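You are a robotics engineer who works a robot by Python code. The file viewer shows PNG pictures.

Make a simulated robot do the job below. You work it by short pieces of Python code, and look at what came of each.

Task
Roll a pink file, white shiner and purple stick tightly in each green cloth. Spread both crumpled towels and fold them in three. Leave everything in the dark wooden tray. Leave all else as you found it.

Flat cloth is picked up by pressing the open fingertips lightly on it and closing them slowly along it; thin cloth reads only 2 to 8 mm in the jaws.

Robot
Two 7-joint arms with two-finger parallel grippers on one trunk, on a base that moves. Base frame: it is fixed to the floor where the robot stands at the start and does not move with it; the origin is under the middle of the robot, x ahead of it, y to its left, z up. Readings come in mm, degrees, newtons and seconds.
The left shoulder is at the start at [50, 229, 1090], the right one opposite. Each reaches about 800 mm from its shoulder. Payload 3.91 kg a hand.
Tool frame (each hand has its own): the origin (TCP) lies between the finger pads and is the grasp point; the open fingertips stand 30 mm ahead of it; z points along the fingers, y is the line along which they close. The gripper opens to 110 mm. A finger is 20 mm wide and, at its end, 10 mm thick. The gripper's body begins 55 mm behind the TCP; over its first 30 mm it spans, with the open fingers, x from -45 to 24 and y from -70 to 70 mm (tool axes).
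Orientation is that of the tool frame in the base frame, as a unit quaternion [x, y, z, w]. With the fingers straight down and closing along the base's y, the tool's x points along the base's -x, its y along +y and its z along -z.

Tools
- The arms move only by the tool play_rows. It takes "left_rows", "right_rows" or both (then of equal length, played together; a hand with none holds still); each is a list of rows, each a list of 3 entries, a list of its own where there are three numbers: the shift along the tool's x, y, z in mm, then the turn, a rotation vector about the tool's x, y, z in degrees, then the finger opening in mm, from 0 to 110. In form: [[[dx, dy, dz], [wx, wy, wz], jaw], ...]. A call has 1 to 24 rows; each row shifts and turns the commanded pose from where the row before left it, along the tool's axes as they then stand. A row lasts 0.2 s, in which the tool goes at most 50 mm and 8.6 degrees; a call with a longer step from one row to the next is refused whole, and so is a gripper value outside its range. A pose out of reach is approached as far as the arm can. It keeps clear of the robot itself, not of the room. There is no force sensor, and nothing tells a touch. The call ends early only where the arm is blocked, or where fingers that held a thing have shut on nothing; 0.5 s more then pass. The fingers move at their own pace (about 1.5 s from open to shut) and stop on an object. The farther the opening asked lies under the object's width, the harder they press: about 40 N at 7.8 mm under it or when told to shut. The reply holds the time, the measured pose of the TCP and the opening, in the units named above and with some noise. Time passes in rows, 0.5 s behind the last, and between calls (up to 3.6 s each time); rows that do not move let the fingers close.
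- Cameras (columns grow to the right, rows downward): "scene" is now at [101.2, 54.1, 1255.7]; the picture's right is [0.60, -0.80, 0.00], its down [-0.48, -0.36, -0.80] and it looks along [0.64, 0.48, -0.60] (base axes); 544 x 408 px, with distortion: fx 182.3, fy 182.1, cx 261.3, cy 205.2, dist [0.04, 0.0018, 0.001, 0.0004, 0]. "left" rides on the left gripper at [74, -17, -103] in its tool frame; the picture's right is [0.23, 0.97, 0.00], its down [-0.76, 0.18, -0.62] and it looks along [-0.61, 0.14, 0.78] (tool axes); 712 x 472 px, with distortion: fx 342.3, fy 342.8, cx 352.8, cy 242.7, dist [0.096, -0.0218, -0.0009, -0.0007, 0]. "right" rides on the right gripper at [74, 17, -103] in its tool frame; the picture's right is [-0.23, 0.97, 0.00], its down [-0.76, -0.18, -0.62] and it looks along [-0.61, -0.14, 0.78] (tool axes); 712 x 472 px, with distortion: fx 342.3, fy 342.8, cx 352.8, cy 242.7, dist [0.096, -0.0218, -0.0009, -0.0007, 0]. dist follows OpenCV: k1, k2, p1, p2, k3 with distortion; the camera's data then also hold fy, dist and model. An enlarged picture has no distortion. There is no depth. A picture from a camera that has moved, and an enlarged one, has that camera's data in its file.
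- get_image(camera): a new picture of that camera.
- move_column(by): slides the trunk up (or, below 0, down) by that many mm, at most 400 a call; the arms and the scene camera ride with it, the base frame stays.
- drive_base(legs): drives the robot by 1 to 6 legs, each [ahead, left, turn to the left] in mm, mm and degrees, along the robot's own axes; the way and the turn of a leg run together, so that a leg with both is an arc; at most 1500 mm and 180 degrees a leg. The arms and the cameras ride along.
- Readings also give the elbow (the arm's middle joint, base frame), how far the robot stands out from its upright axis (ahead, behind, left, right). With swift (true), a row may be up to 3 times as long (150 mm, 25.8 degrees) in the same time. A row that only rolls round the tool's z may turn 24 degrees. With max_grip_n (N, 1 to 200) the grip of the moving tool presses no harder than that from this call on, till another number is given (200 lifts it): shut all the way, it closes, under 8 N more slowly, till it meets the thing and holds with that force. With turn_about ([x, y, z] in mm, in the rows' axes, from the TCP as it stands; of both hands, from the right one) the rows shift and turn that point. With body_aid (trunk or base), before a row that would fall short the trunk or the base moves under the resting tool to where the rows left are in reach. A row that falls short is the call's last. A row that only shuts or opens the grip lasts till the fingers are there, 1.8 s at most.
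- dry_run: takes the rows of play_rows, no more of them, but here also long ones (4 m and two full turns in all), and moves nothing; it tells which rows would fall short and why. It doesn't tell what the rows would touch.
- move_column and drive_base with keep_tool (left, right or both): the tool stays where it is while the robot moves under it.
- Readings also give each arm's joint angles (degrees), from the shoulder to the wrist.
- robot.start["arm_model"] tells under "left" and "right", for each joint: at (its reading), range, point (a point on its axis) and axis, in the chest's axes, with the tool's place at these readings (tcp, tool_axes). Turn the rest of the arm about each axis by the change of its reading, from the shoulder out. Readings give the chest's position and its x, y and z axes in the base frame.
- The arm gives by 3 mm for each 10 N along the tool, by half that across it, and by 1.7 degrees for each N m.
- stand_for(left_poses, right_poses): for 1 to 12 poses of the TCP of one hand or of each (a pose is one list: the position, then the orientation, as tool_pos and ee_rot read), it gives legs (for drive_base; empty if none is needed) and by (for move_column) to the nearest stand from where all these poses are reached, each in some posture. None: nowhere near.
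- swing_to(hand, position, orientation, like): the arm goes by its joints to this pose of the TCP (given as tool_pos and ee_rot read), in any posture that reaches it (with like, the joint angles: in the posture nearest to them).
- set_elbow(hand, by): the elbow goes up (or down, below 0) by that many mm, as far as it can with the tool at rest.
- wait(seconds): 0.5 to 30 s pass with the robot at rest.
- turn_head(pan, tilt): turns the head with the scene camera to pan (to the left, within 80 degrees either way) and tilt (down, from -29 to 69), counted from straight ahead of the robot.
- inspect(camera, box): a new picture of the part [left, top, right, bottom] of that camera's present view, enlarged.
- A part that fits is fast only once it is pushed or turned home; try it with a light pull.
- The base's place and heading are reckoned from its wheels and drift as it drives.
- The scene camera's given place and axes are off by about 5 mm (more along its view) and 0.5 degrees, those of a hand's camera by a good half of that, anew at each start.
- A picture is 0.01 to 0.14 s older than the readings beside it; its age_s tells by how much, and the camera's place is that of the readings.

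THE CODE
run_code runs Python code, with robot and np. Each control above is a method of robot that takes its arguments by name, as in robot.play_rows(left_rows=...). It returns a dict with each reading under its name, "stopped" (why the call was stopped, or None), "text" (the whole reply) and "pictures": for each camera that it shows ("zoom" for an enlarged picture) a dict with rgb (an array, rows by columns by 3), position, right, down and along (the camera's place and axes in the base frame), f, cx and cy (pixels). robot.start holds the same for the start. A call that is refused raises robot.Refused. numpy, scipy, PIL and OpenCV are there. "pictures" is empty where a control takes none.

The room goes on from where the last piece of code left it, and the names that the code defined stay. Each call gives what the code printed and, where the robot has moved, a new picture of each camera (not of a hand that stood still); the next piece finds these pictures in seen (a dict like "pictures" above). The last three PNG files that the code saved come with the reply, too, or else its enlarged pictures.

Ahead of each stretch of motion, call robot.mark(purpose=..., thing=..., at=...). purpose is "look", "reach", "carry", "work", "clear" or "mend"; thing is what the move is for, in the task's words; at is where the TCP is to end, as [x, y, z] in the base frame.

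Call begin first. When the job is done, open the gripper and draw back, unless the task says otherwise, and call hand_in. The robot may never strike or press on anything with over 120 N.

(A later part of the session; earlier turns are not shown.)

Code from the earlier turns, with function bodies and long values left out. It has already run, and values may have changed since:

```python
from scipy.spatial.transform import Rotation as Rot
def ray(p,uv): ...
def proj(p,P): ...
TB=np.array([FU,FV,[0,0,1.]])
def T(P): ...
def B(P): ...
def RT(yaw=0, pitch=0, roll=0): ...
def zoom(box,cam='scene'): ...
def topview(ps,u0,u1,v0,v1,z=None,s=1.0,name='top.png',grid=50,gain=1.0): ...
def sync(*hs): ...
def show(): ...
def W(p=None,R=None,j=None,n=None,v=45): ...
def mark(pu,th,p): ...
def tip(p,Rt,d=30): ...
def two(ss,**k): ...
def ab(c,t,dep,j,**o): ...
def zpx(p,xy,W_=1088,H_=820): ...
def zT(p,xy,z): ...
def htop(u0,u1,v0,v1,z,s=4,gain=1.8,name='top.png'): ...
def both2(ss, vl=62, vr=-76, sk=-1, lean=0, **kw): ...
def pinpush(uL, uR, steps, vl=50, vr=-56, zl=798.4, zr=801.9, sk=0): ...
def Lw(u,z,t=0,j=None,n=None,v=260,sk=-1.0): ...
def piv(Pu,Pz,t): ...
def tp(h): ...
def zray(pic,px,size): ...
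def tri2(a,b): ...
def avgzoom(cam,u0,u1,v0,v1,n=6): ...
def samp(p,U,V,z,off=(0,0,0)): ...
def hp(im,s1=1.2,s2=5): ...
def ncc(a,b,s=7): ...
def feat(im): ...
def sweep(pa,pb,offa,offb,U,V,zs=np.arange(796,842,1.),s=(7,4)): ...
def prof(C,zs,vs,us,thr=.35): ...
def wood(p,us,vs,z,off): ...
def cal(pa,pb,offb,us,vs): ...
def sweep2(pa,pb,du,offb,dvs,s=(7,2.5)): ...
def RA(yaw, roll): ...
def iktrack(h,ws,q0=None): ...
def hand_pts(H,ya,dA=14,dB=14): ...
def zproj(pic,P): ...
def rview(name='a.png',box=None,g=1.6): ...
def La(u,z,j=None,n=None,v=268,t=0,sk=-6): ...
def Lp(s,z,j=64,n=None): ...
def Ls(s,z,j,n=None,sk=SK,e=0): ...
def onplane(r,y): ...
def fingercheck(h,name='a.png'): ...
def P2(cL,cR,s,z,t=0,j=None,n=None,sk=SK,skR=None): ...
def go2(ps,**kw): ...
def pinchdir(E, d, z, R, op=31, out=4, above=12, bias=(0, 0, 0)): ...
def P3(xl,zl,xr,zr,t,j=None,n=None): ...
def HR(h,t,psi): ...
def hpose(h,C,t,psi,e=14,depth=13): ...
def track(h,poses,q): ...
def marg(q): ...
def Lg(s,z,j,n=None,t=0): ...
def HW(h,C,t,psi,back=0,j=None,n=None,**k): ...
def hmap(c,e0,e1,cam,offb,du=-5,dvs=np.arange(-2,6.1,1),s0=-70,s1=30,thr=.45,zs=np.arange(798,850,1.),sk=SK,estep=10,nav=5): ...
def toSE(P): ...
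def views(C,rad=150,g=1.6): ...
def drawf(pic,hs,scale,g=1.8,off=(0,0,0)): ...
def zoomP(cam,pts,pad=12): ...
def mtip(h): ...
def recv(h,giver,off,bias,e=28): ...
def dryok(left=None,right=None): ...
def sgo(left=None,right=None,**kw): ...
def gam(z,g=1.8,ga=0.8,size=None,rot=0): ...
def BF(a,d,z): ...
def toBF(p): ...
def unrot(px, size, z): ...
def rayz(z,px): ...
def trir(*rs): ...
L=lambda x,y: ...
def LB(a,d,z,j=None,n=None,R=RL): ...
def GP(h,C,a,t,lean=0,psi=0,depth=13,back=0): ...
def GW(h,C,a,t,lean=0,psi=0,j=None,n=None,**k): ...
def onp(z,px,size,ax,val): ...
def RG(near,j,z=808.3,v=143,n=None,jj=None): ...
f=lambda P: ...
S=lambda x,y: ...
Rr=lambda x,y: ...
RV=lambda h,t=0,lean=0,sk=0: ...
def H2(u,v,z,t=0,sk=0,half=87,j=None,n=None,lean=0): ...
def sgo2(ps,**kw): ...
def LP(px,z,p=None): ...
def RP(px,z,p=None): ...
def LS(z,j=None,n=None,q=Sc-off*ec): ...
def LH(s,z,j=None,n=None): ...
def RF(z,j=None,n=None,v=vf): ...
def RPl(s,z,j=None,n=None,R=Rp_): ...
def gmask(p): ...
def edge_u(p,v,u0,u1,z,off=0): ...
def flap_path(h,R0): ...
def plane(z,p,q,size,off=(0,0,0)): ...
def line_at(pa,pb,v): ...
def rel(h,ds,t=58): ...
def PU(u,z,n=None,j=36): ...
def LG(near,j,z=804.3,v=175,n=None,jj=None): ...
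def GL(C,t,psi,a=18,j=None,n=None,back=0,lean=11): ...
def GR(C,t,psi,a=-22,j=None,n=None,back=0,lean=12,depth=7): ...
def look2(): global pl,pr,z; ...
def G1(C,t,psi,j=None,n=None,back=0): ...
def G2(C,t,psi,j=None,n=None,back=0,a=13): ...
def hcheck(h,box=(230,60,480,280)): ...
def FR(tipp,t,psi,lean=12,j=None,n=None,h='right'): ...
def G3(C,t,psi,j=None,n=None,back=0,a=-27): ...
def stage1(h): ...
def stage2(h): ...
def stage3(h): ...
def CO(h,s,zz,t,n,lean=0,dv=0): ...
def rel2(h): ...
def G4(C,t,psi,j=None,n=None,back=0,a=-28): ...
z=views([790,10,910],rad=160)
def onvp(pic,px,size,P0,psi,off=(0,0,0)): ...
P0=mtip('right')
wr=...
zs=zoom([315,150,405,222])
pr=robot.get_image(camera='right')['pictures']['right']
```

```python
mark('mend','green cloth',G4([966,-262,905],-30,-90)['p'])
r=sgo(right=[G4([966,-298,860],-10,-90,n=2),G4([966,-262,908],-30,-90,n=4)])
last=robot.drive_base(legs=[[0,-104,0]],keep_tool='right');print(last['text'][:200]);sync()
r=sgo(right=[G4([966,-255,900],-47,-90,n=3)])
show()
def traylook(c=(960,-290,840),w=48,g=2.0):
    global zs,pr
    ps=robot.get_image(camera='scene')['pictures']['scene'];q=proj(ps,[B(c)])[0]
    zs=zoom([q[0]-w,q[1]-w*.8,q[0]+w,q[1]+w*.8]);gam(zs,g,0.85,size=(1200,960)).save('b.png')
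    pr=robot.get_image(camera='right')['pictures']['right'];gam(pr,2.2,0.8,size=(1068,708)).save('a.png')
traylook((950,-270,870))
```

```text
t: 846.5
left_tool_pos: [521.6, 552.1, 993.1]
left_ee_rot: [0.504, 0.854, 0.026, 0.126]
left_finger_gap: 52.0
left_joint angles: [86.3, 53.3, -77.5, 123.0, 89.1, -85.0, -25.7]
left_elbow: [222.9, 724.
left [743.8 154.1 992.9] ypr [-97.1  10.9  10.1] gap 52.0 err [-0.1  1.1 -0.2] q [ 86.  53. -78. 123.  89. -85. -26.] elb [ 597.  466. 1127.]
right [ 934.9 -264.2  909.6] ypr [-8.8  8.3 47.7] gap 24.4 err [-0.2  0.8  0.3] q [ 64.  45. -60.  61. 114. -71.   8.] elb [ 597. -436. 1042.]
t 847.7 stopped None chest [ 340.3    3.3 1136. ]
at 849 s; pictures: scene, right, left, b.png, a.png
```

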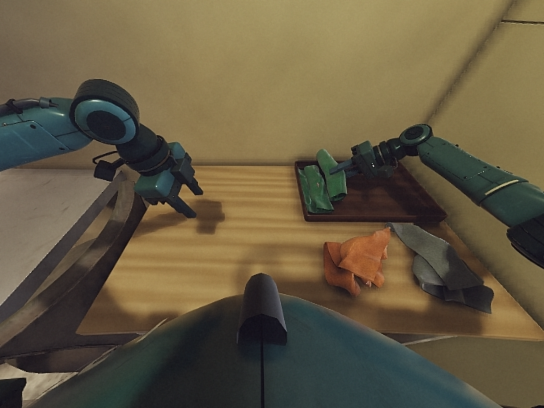

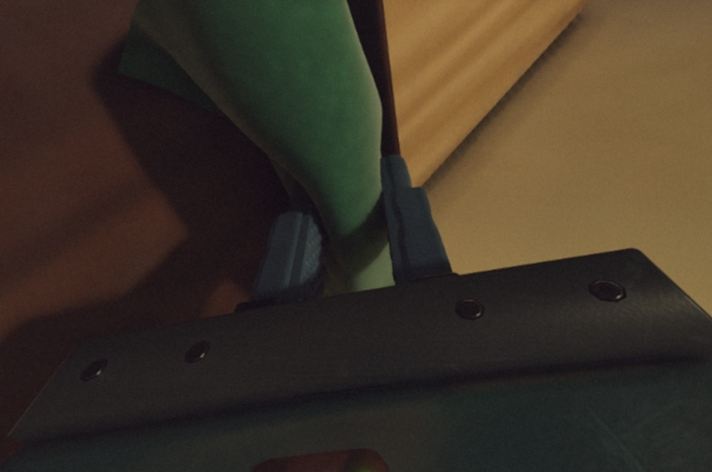

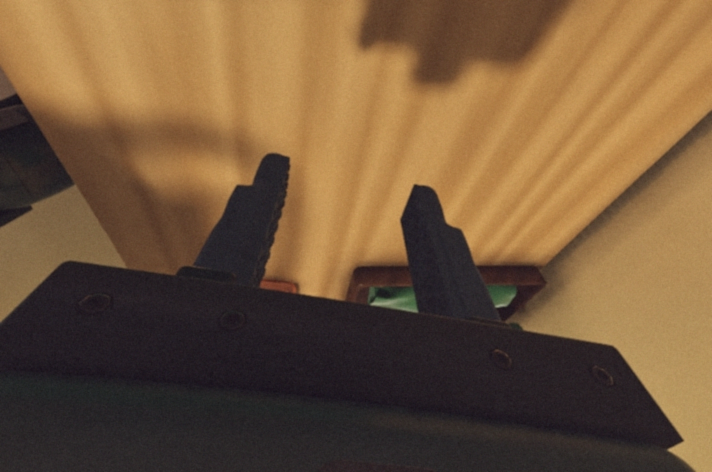

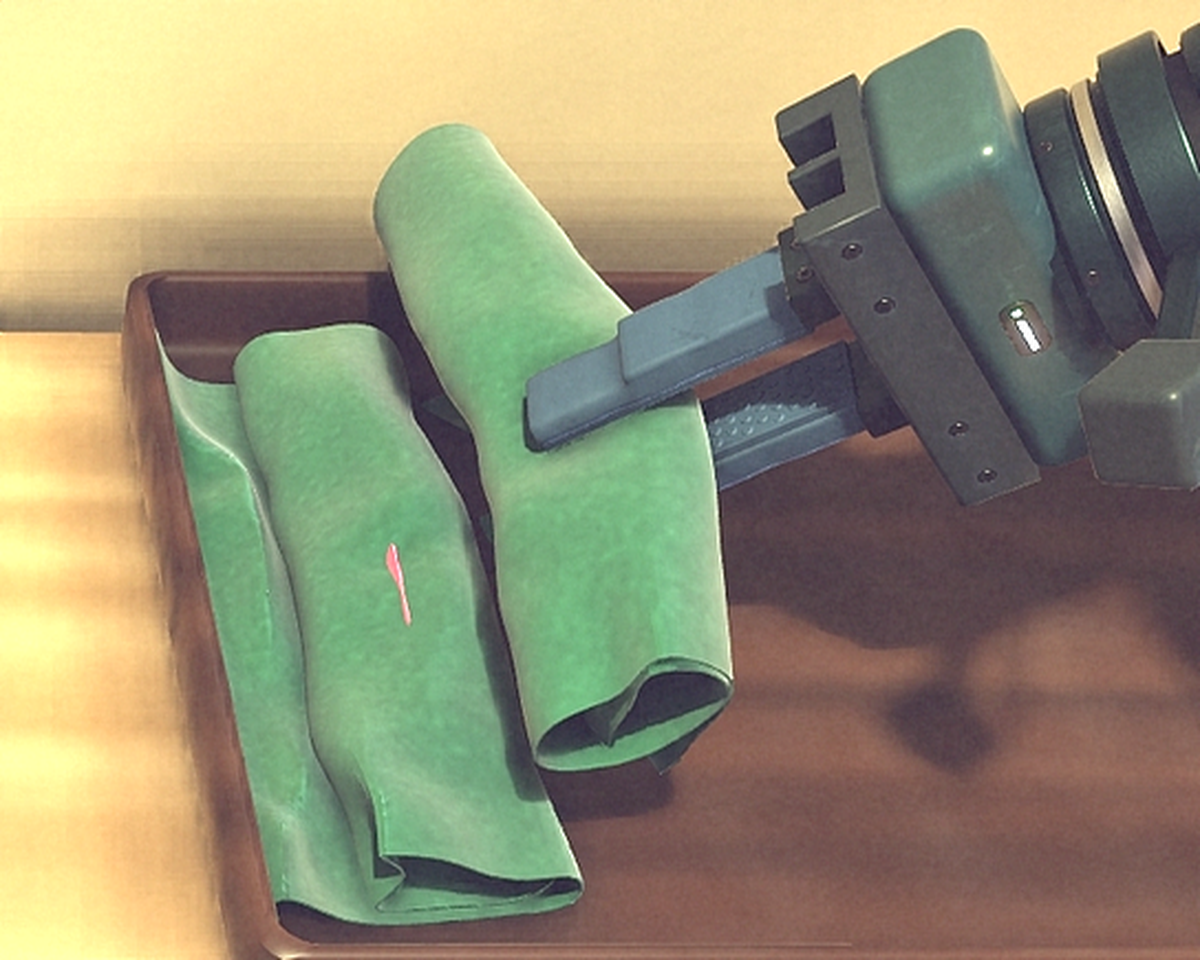

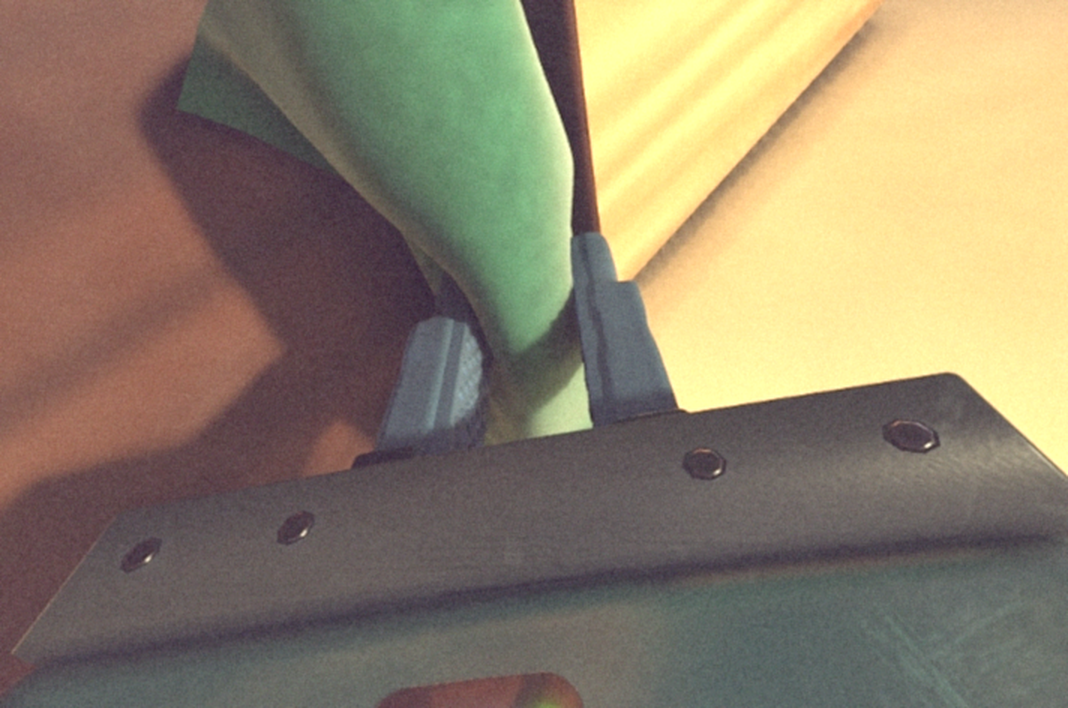

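```python
def hray(p,px):
    d=TB@ray(p,px)[0];return T(p['position']),d/np.linalg.norm(d)
print(trir(zray(zs,(662,773),(1200,960)),hray(pr,(119,72))),mtip('right'))
for vv in (-245,-255,-265): print(vv,onp(zs,(425,402),(1200,960),1,vv).round(),onp(zs,(480,517),(1200,960),1,vv).round(),onp(zs,(540,762),(1200,960),1,vv+15).round())
```

```text
(array([ 882.5, -278.1,  823.9]), [1.2, 1.2]) [ 941.2 -242.7  889.6]
-245 [1044. -245.  828.] [ 976. -245.  836.] [ 862. -230.  850.]
-255 [1068. -255.  809.] [ 997. -255.  818.] [ 879. -240.  831.]
-265 [1092. -265.  791.] [1019. -265.  800.] [ 897. -250.  812.]
at 849 s; pictures: none, as the robot has not moved
```

```python
wr=[G4([966,-258,884],-47,-90,n=2),G4([966,-285,868],-47,-90,n=2),G4([966,-315,852],-45,-90,n=2),G4([966,-340,843],-40,-90,n=2),G4([966,-340,841],-10,-90,n=4)]
print(dryok(None,wr+[G4([966,-325,839],22,-90,n=4)]))
mark('carry','green cloth',wr[-1]['p'])
r=sgo(right=wr)
show();traylook((950,-300,840))
```

```text
True
left [743.8 154.3 992.9] ypr [-97.1  10.9  10.1] gap 52.0 err [-0.1  1.2 -0.2] q [ 86.  53. -77. 123.  89. -85. -26.] elb [ 597.  466. 1127.]
right [ 935.3 -342.   855.4] ypr [-2.3 11.9 10.1] gap 24.7 err [0.2 0.4 0.9] q [ 72.  46. -76.  64.  84. -71.  16.] elb [ 604. -438. 1067.]
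t 852.0 stopped None chest [ 340.1    3.5 1135.1]
at 853 s; pictures: scene, right, b.png, a.png
```

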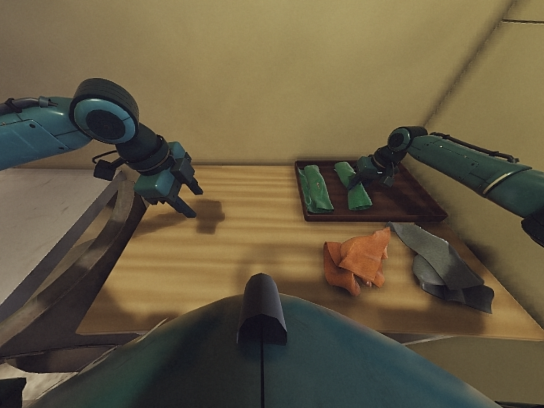

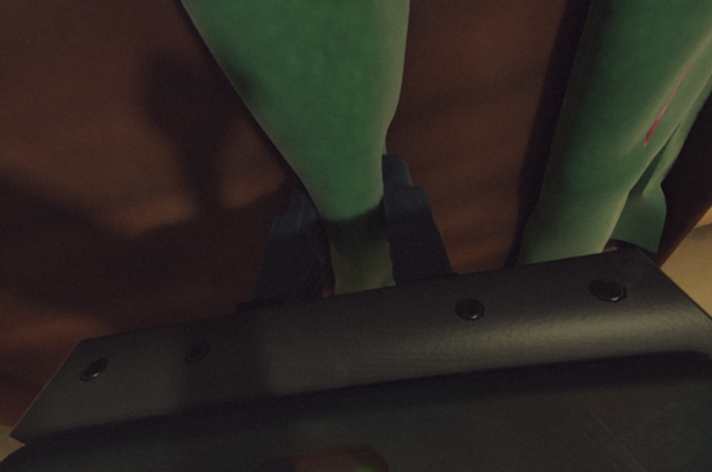

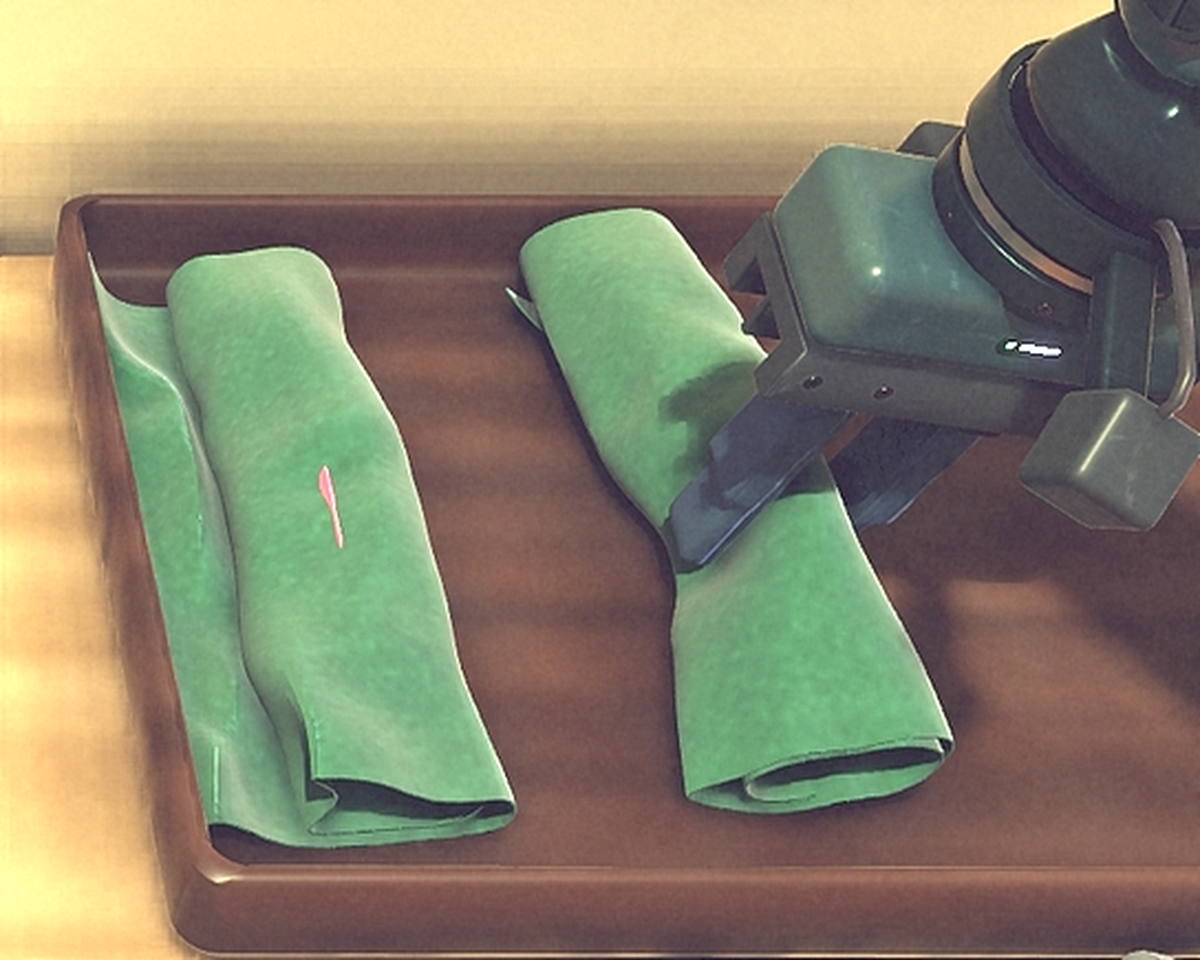

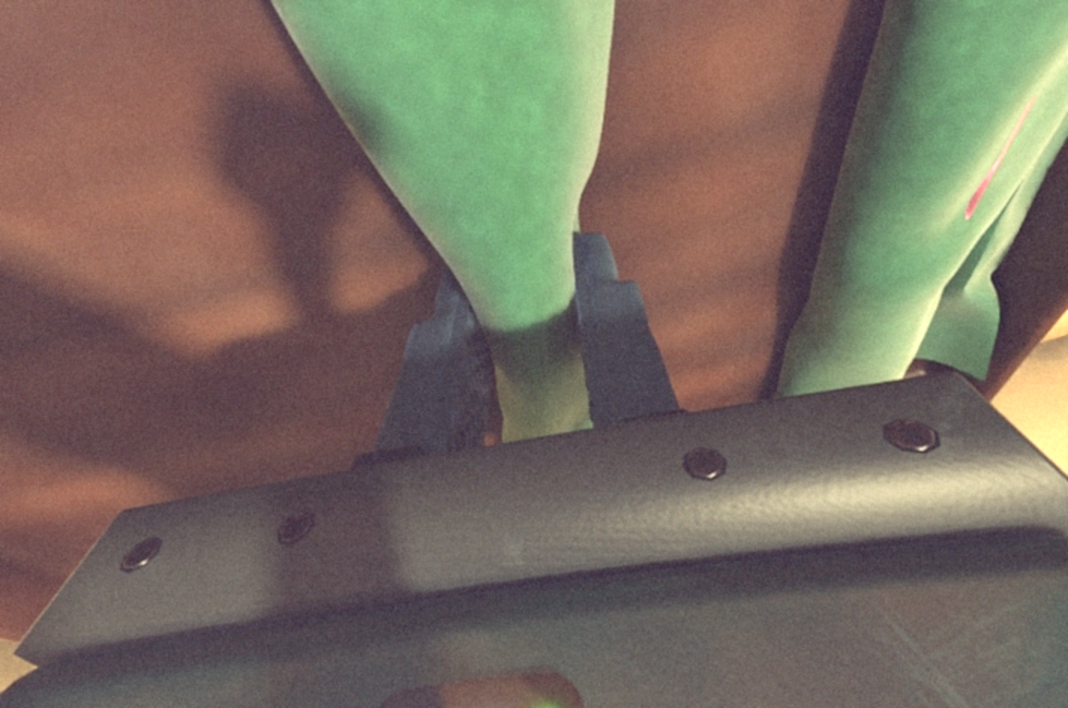

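```python
wr=[G4([966,-322,840.5],22,-90,n=4),G4([966,-303,839.5],25,-90,n=2),W(n=1),W(j=40,n=1),W(n=1),W(j=56,n=1),W(n=1)]
mark('carry','green cloth',wr[1]['p'])
r=sgo(right=wr)
mark('clear','green cloth',G4([966,-303,839.5],25,-90,back=60)['p'])
r=sgo(right=[G4([966,-303,839.5],25,-90,back=30,j=60,n=2),G4([966,-250,880],10,-90,back=25,j=70,n=3)])
show();traylook((950,-260,830))
```

```text
left [743.7 154.  992.9] ypr [-97.1  10.9  10.1] gap 52.0 err [-0.2  0.9 -0.2] q [ 86.  53. -77. 123.  89. -85. -26.] elb [ 597.  466. 1127.]
right [ 929.6 -242.6  918.5] ypr [  2.1  11.8 -10.1] gap 69.7 err [-0.3  0.8  0.9] q [ 82.  35. -83.  76.  68. -88.  40.] elb [ 649. -389. 1101.]
t 856.7 stopped None chest [ 340.2    3.1 1135.6]
at 857 s; pictures: scene, right, b.png, a.png
```

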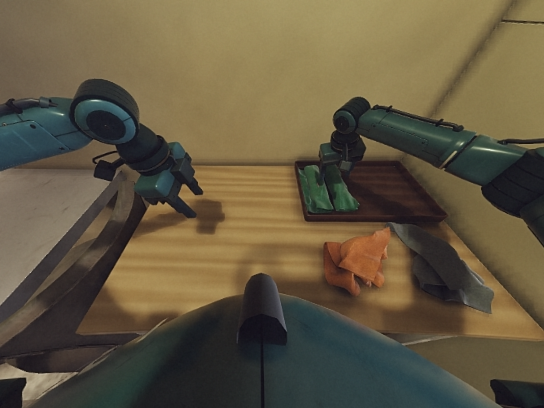

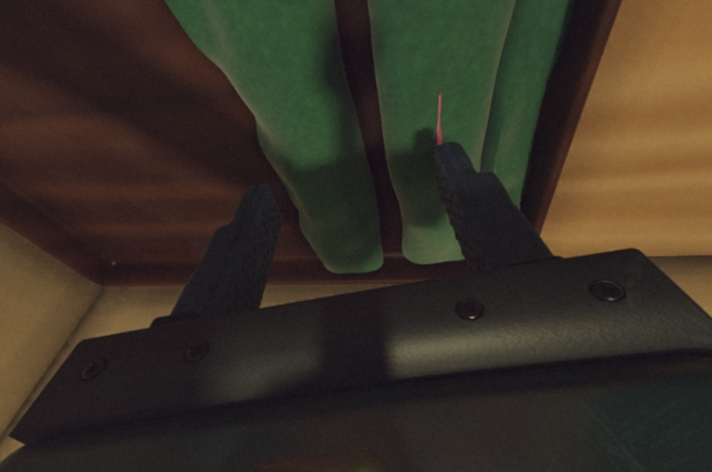

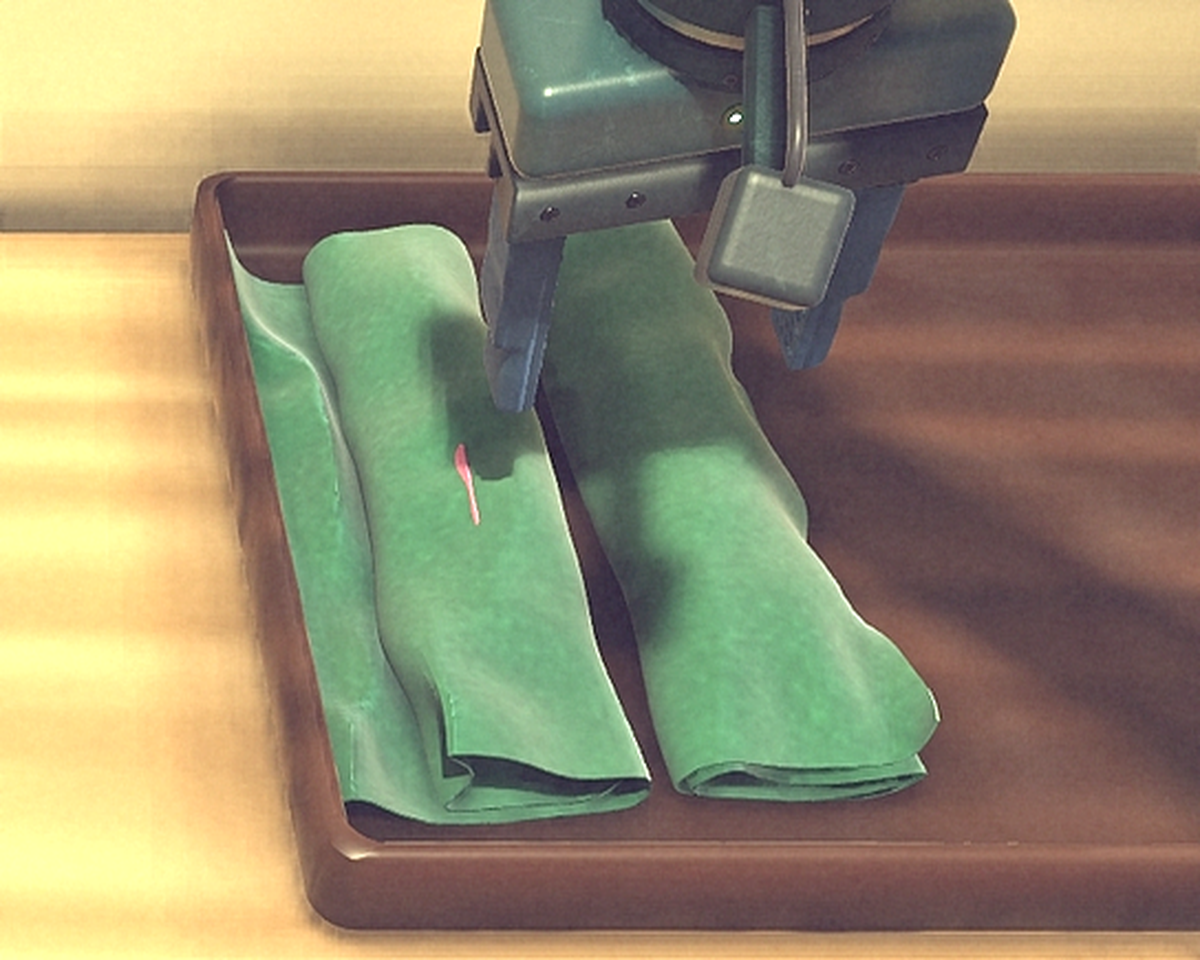

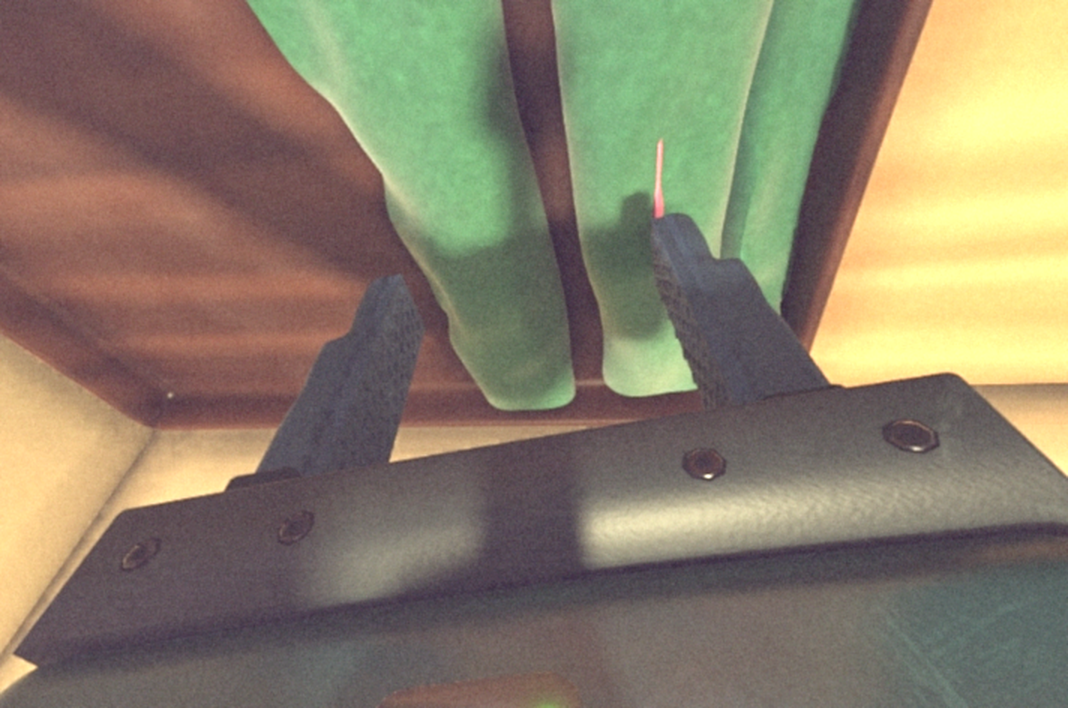

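```python
zr=zoom([140,0,420,290],'right');gam(zr,2.4,1.0,size=(980,1015)).save('a.png')
zs=zoom([322,170,368,218]);gam(zs,2.2,1.0,size=(966,1008)).save('b.png')
zs2=zoom([295,158,370,222])
topview([zs2],810,1120,-350,-140,z=815,s=3.2,name='top.png',grid=20,gain=1.8)
```

```text
at 857 s; pictures: a.png, b.png, top.png
```

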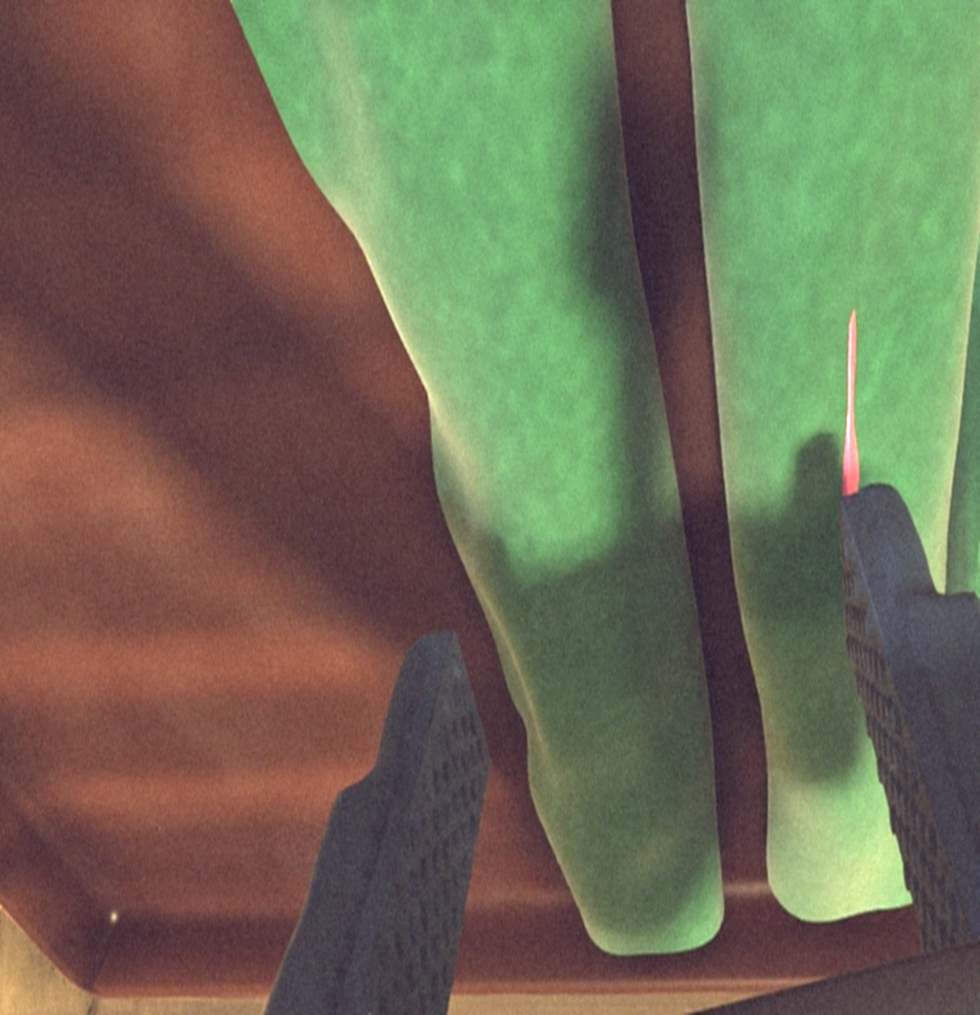

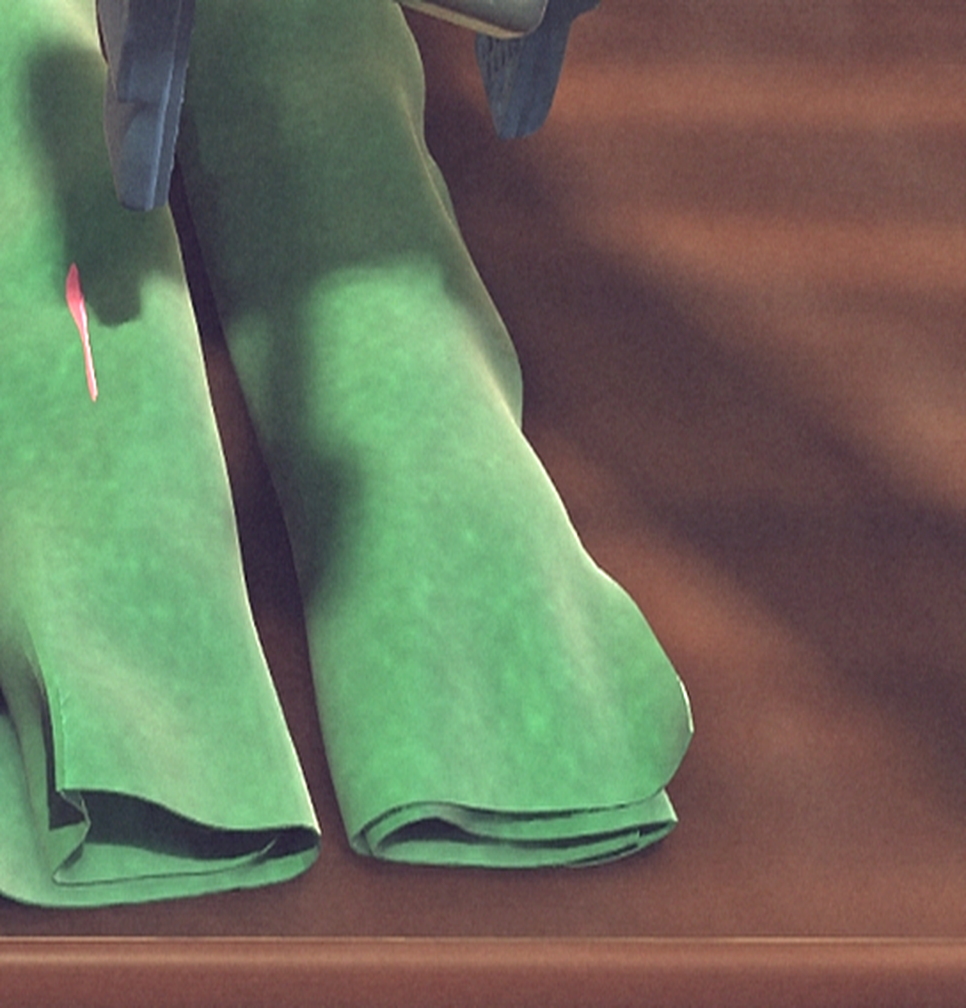

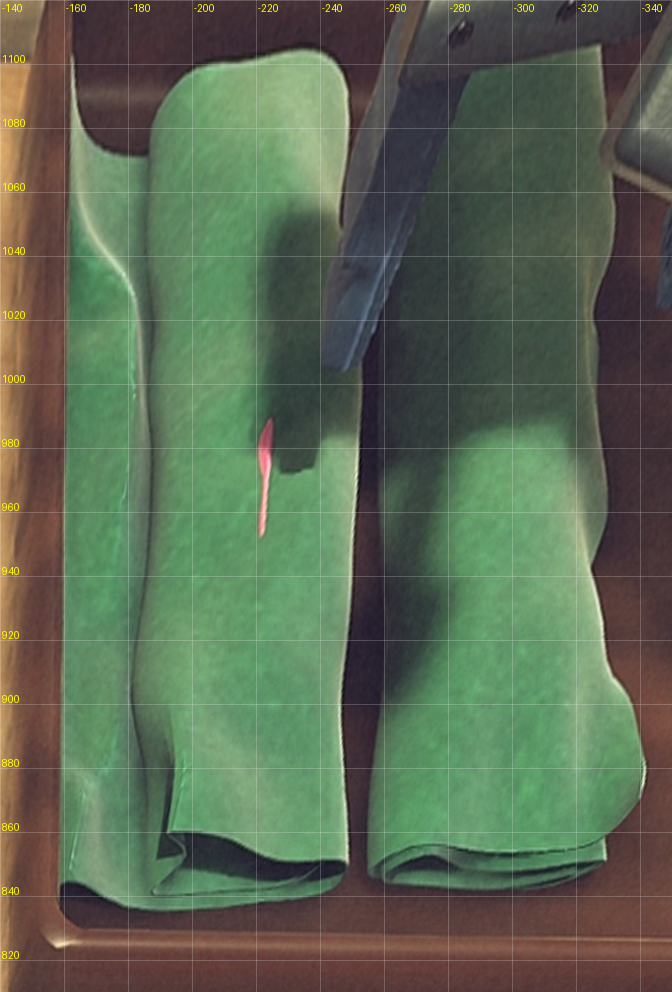

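```python
zo=zoom([315,218,403,302]);gam(zo,1.5,0.9,size=(1144,1092)).save('a.png')
zg=zoom([382,212,502,318]);gam(zg,1.9,0.9,size=(1200,1060)).save('b.png')
topview([zg,zo],520,840,-600,-130,z=806,s=2.6,name='top.png',grid=50,gain=1.5)
```

```text
at 857 s; pictures: a.png, b.png, top.png
```

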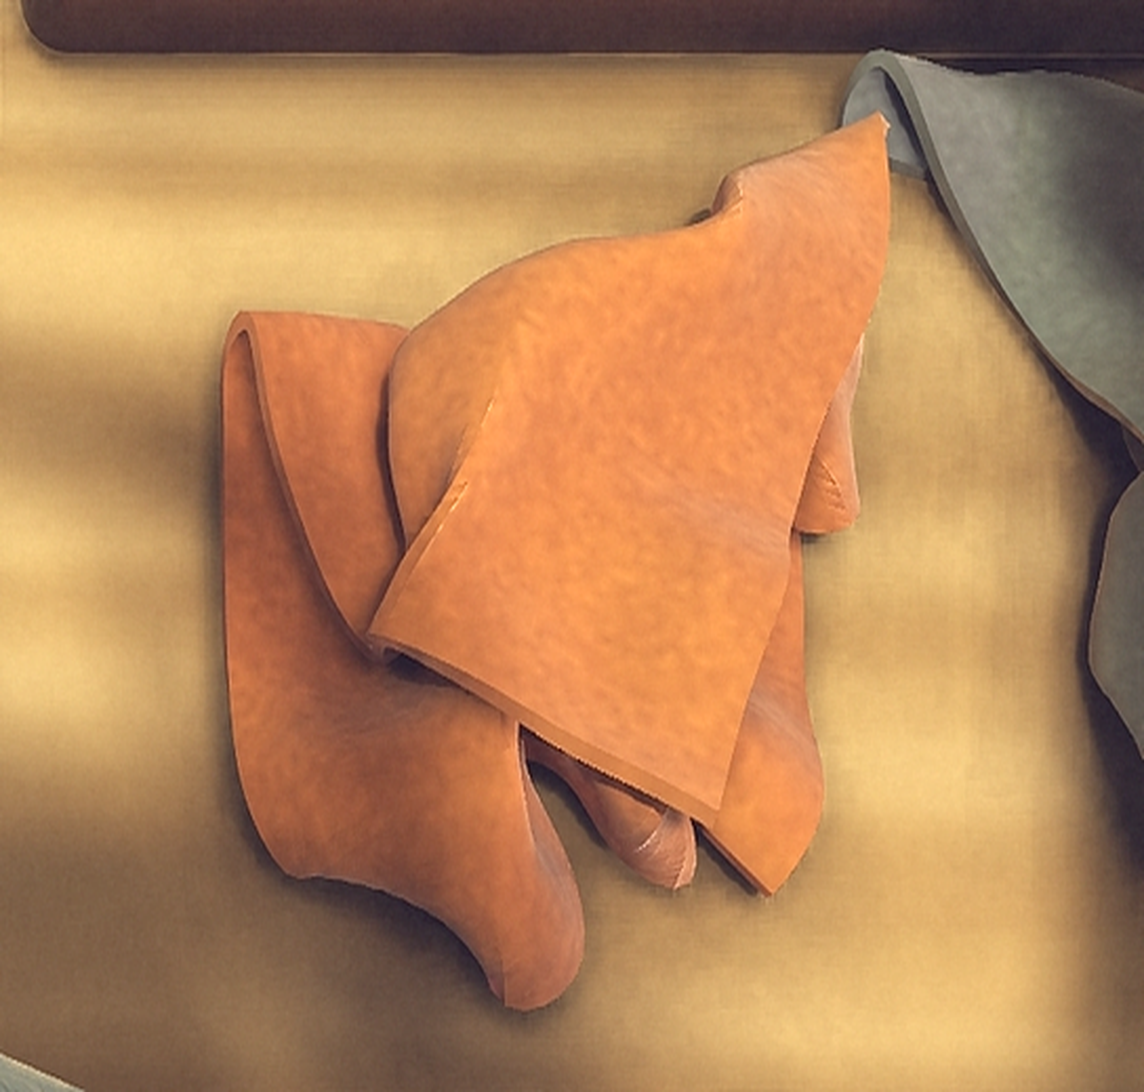

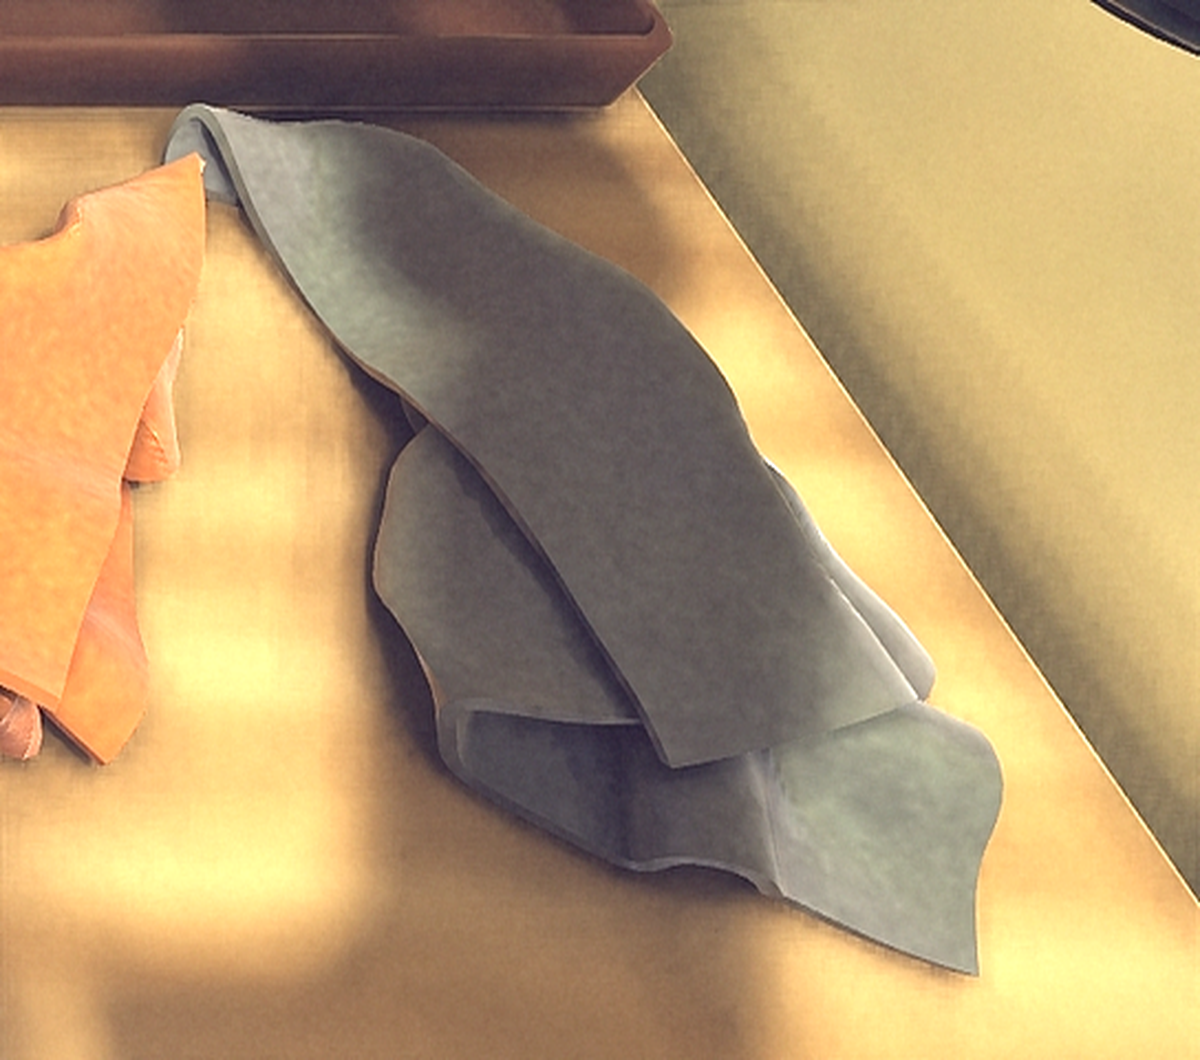

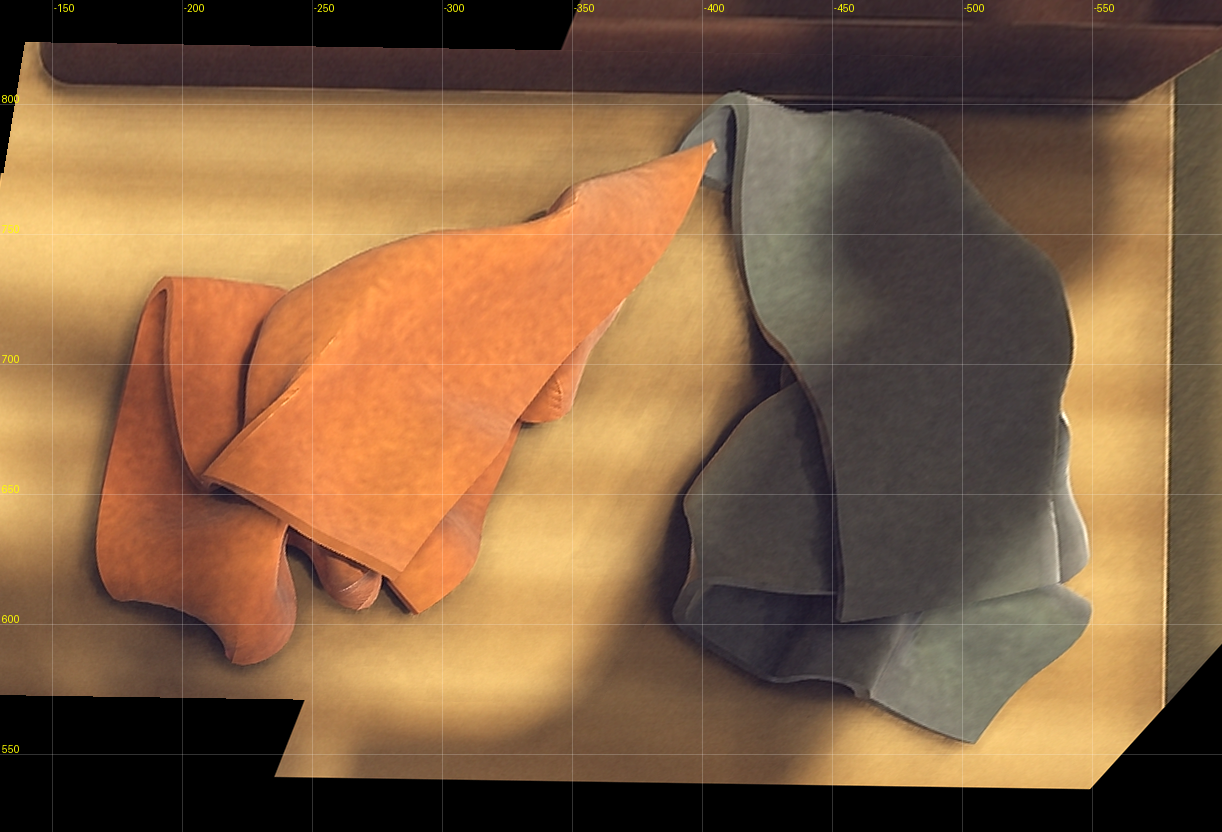

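```python
Ro=RV('right',20,0,-20)
mark('reach','orange towel',[590,-265,925])
r=sgo(right=[W(tip([780,-250,935],RV('right',10,8,-60)),RV('right',10,8,-60),50,n=4),W(tip([590,-262,895],Ro),Ro,40,n=6)])
pr=robot.get_image(camera='right')['pictures']['right'];gam(pr,1.8,0.8,size=(1424,944)).save('a.png');show()
```

```text
DRY: right hand would fall short: row 8, 9, 10 (row 8: joint 4 at its end (1 is at the shoulder); short by 20.0 mm and 4.0 degrees; the last pose is in reach with the trunk moved by -250.0 mm; with body_aid the robot looks for a place from which the rows are in reach)
Traceback (most recent call last):
  File "code357", line 4, in <module>
    r=sgo(right=[W(tip([780,-250,935],RV('right',10,8,-60)),RV('right',10,8,-60),50,n=4),W(tip([590,-262,895],Ro),Ro,40,n=6)])
  File "code225", line 9, in sgo
    if not dryok(left,right): raise RuntimeError('not in reach')
                              ^^^^^^^^^^^^^^^^^^^^^^^^^^^^^^^^^^
RuntimeError: not in reach
at 857 s; pictures: scene
```

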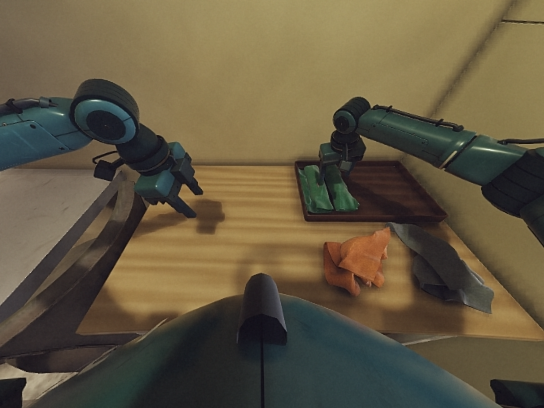

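```python
def RY(yaw,tx=0,ty=0):
    # vertical hand with given yaw, then fingers tilted toward +u by tx and toward +v by ty (deg)
    return Rot.from_euler('x',ty,degrees=True).as_matrix()@Rot.from_euler('y',-tx,degrees=True).as_matrix()@RT(yaw,0)
print(RY(0,10,0)[:,2],RY(0,0,10)[:,2],RY(14)[:,1])
Ro=RY(10,0,-8)
wl=[W(tip([690,-60,950],RY(-45,0,-12)),RY(-45,0,-12),56,n=6),W(tip([622,-262,895],Ro),Ro,60,n=7)]
Rr=RV('right',0,10,-45)
wr=[W(tip([900,-330,960],RV('right',5,12,-70)),RV('right',5,12,-70),60,n=6),W(n=7)]
print(dryok(wl+[W(tip([632,-275,820],Ro),Ro,60,n=3)],wr+[W(n=3)]))
iktrack('left',wl)
```

```text
[ 0.2  0.  -1. ] [ 0.   0.2 -1. ] [-0.2  1.   0. ]
DRY: left hand would fall short: row 14, 15, 16, 17 (row 14: joint 2 at its end (1 is at the shoulder); short by 19.0 mm and 5.0 degrees; no clear posture reaches the last pose from here; it does with the base -71.0 mm ahead and -71.0 to the left; it does with the tool turned by [-11.0, -11.0, 0.0] degrees about the base axes; with body_aid the robot looks for a place from which the rows are in reach)
False
left [690. -54. 979.] [ 87.  14. -82. 109.  89. -86.  51.] (np.float64(0.001771853929471785),)
left [ 622. -258.  925.] [ 84. -23. -90.  78.  82. -80. 112.] (np.float64(14.924750326657744),)
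at 857 s; pictures: scene
```

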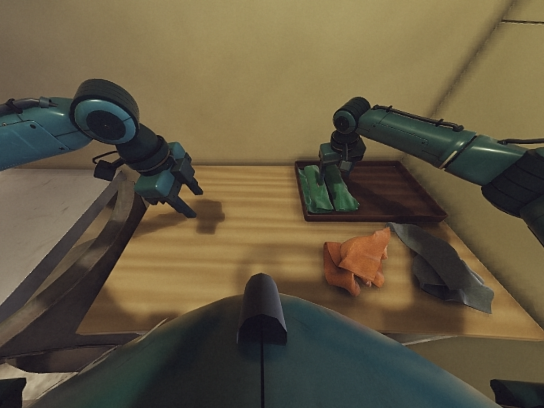

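```python
Ro=RY(14,-16,0)
wr=[W(tip([780,-255,925],RY(8,-5,0)),RY(8,-5,0),62,n=4),W(tip([645,-272,880],Ro),Ro,60,n=4)]
print(dryok(None,wr+[W(tip([628,-272,815],Ro),Ro,60,n=3)]))
mark('reach','orange towel',[636,-272,845])
r=sgo(right=wr)
pr=robot.get_image(camera='right')['pictures']['right'];gam(pr,1.8,0.8,size=(1424,944)).save('a.png');show()
```

```text
True
left [743.7 154.1 992.8] ypr [-97.1  10.9  10.1] gap 52.0 err [-0.3  1.  -0.3] q [ 86.  53. -78. 123.  89. -85. -26.] elb [ 597.  465. 1128.]
right [ 652.7 -271.   909.7] ypr [ 14.6 -15.7   4. ] gap 60.6 err [-0.6  1.   0.9] q [ 74.  67. -80. 123.  95. -98.  42.] elb [ 518. -505. 1100.]
t 858.9 stopped None chest [ 340.2    3.4 1136.5]
at 859 s; pictures: scene, right, a.png
```

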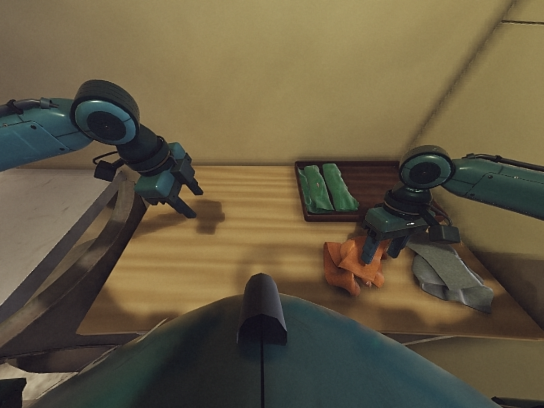

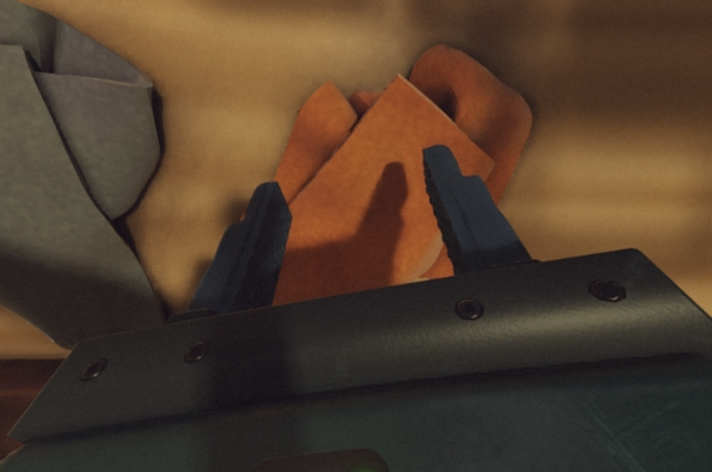

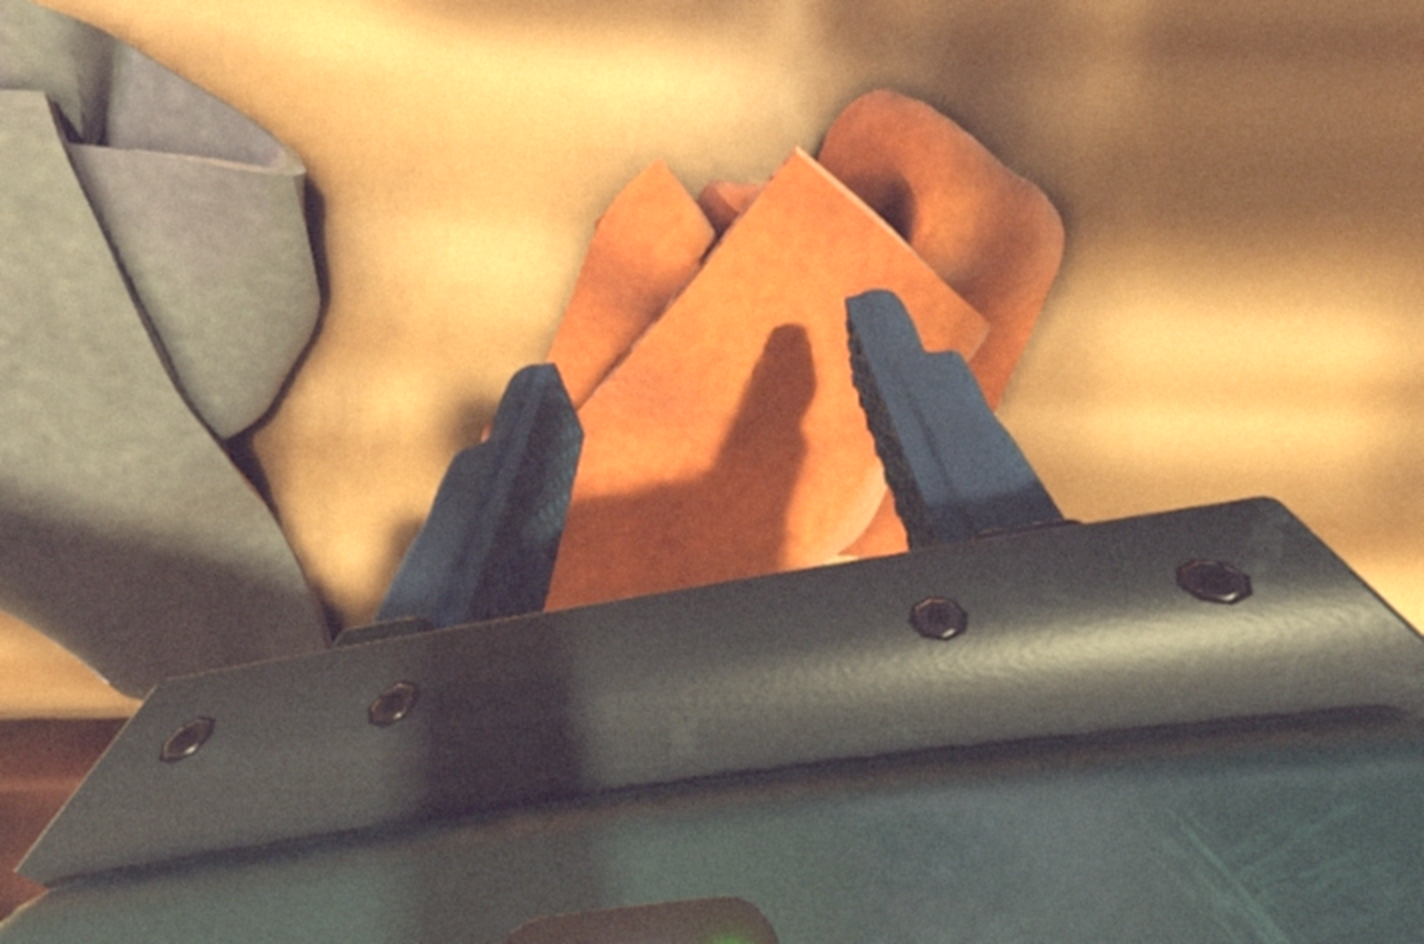

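```python
S1=(1144,1092)
for nm,a,b in [('top',(720,809),(398,74)),('low',(770,892),(330,80.5)),('leftfold',(371,634),(494.5,164)),('nub',(680,880),(365,92))]:
    print(nm,trir(zray(zo,a,S1),hray(pr,b)))
print(elb:=T(last['right_elbow']))
print('grey top',trir(zray(zg,(672,765),(1200,1060)),hray(pr,(21,46))))
```

```text
top (array([ 599.4, -251.6,  862.6]), [1.0, 1.0])
low (array([ 600. , -283.3,  818.5]), [0.6, 0.6])
leftfold (array([ 641. , -194. ,  839.8]), [1.5, 1.5])
nub (array([ 604.4, -264.4,  814.9]), [0.3, 0.3])
[ 517.7 -505.5 1100. ]
grey top (array([ 591.9, -424.8,  835.9]), [0.4, 0.4])
at 859 s; pictures: none, as the robot has not moved
```

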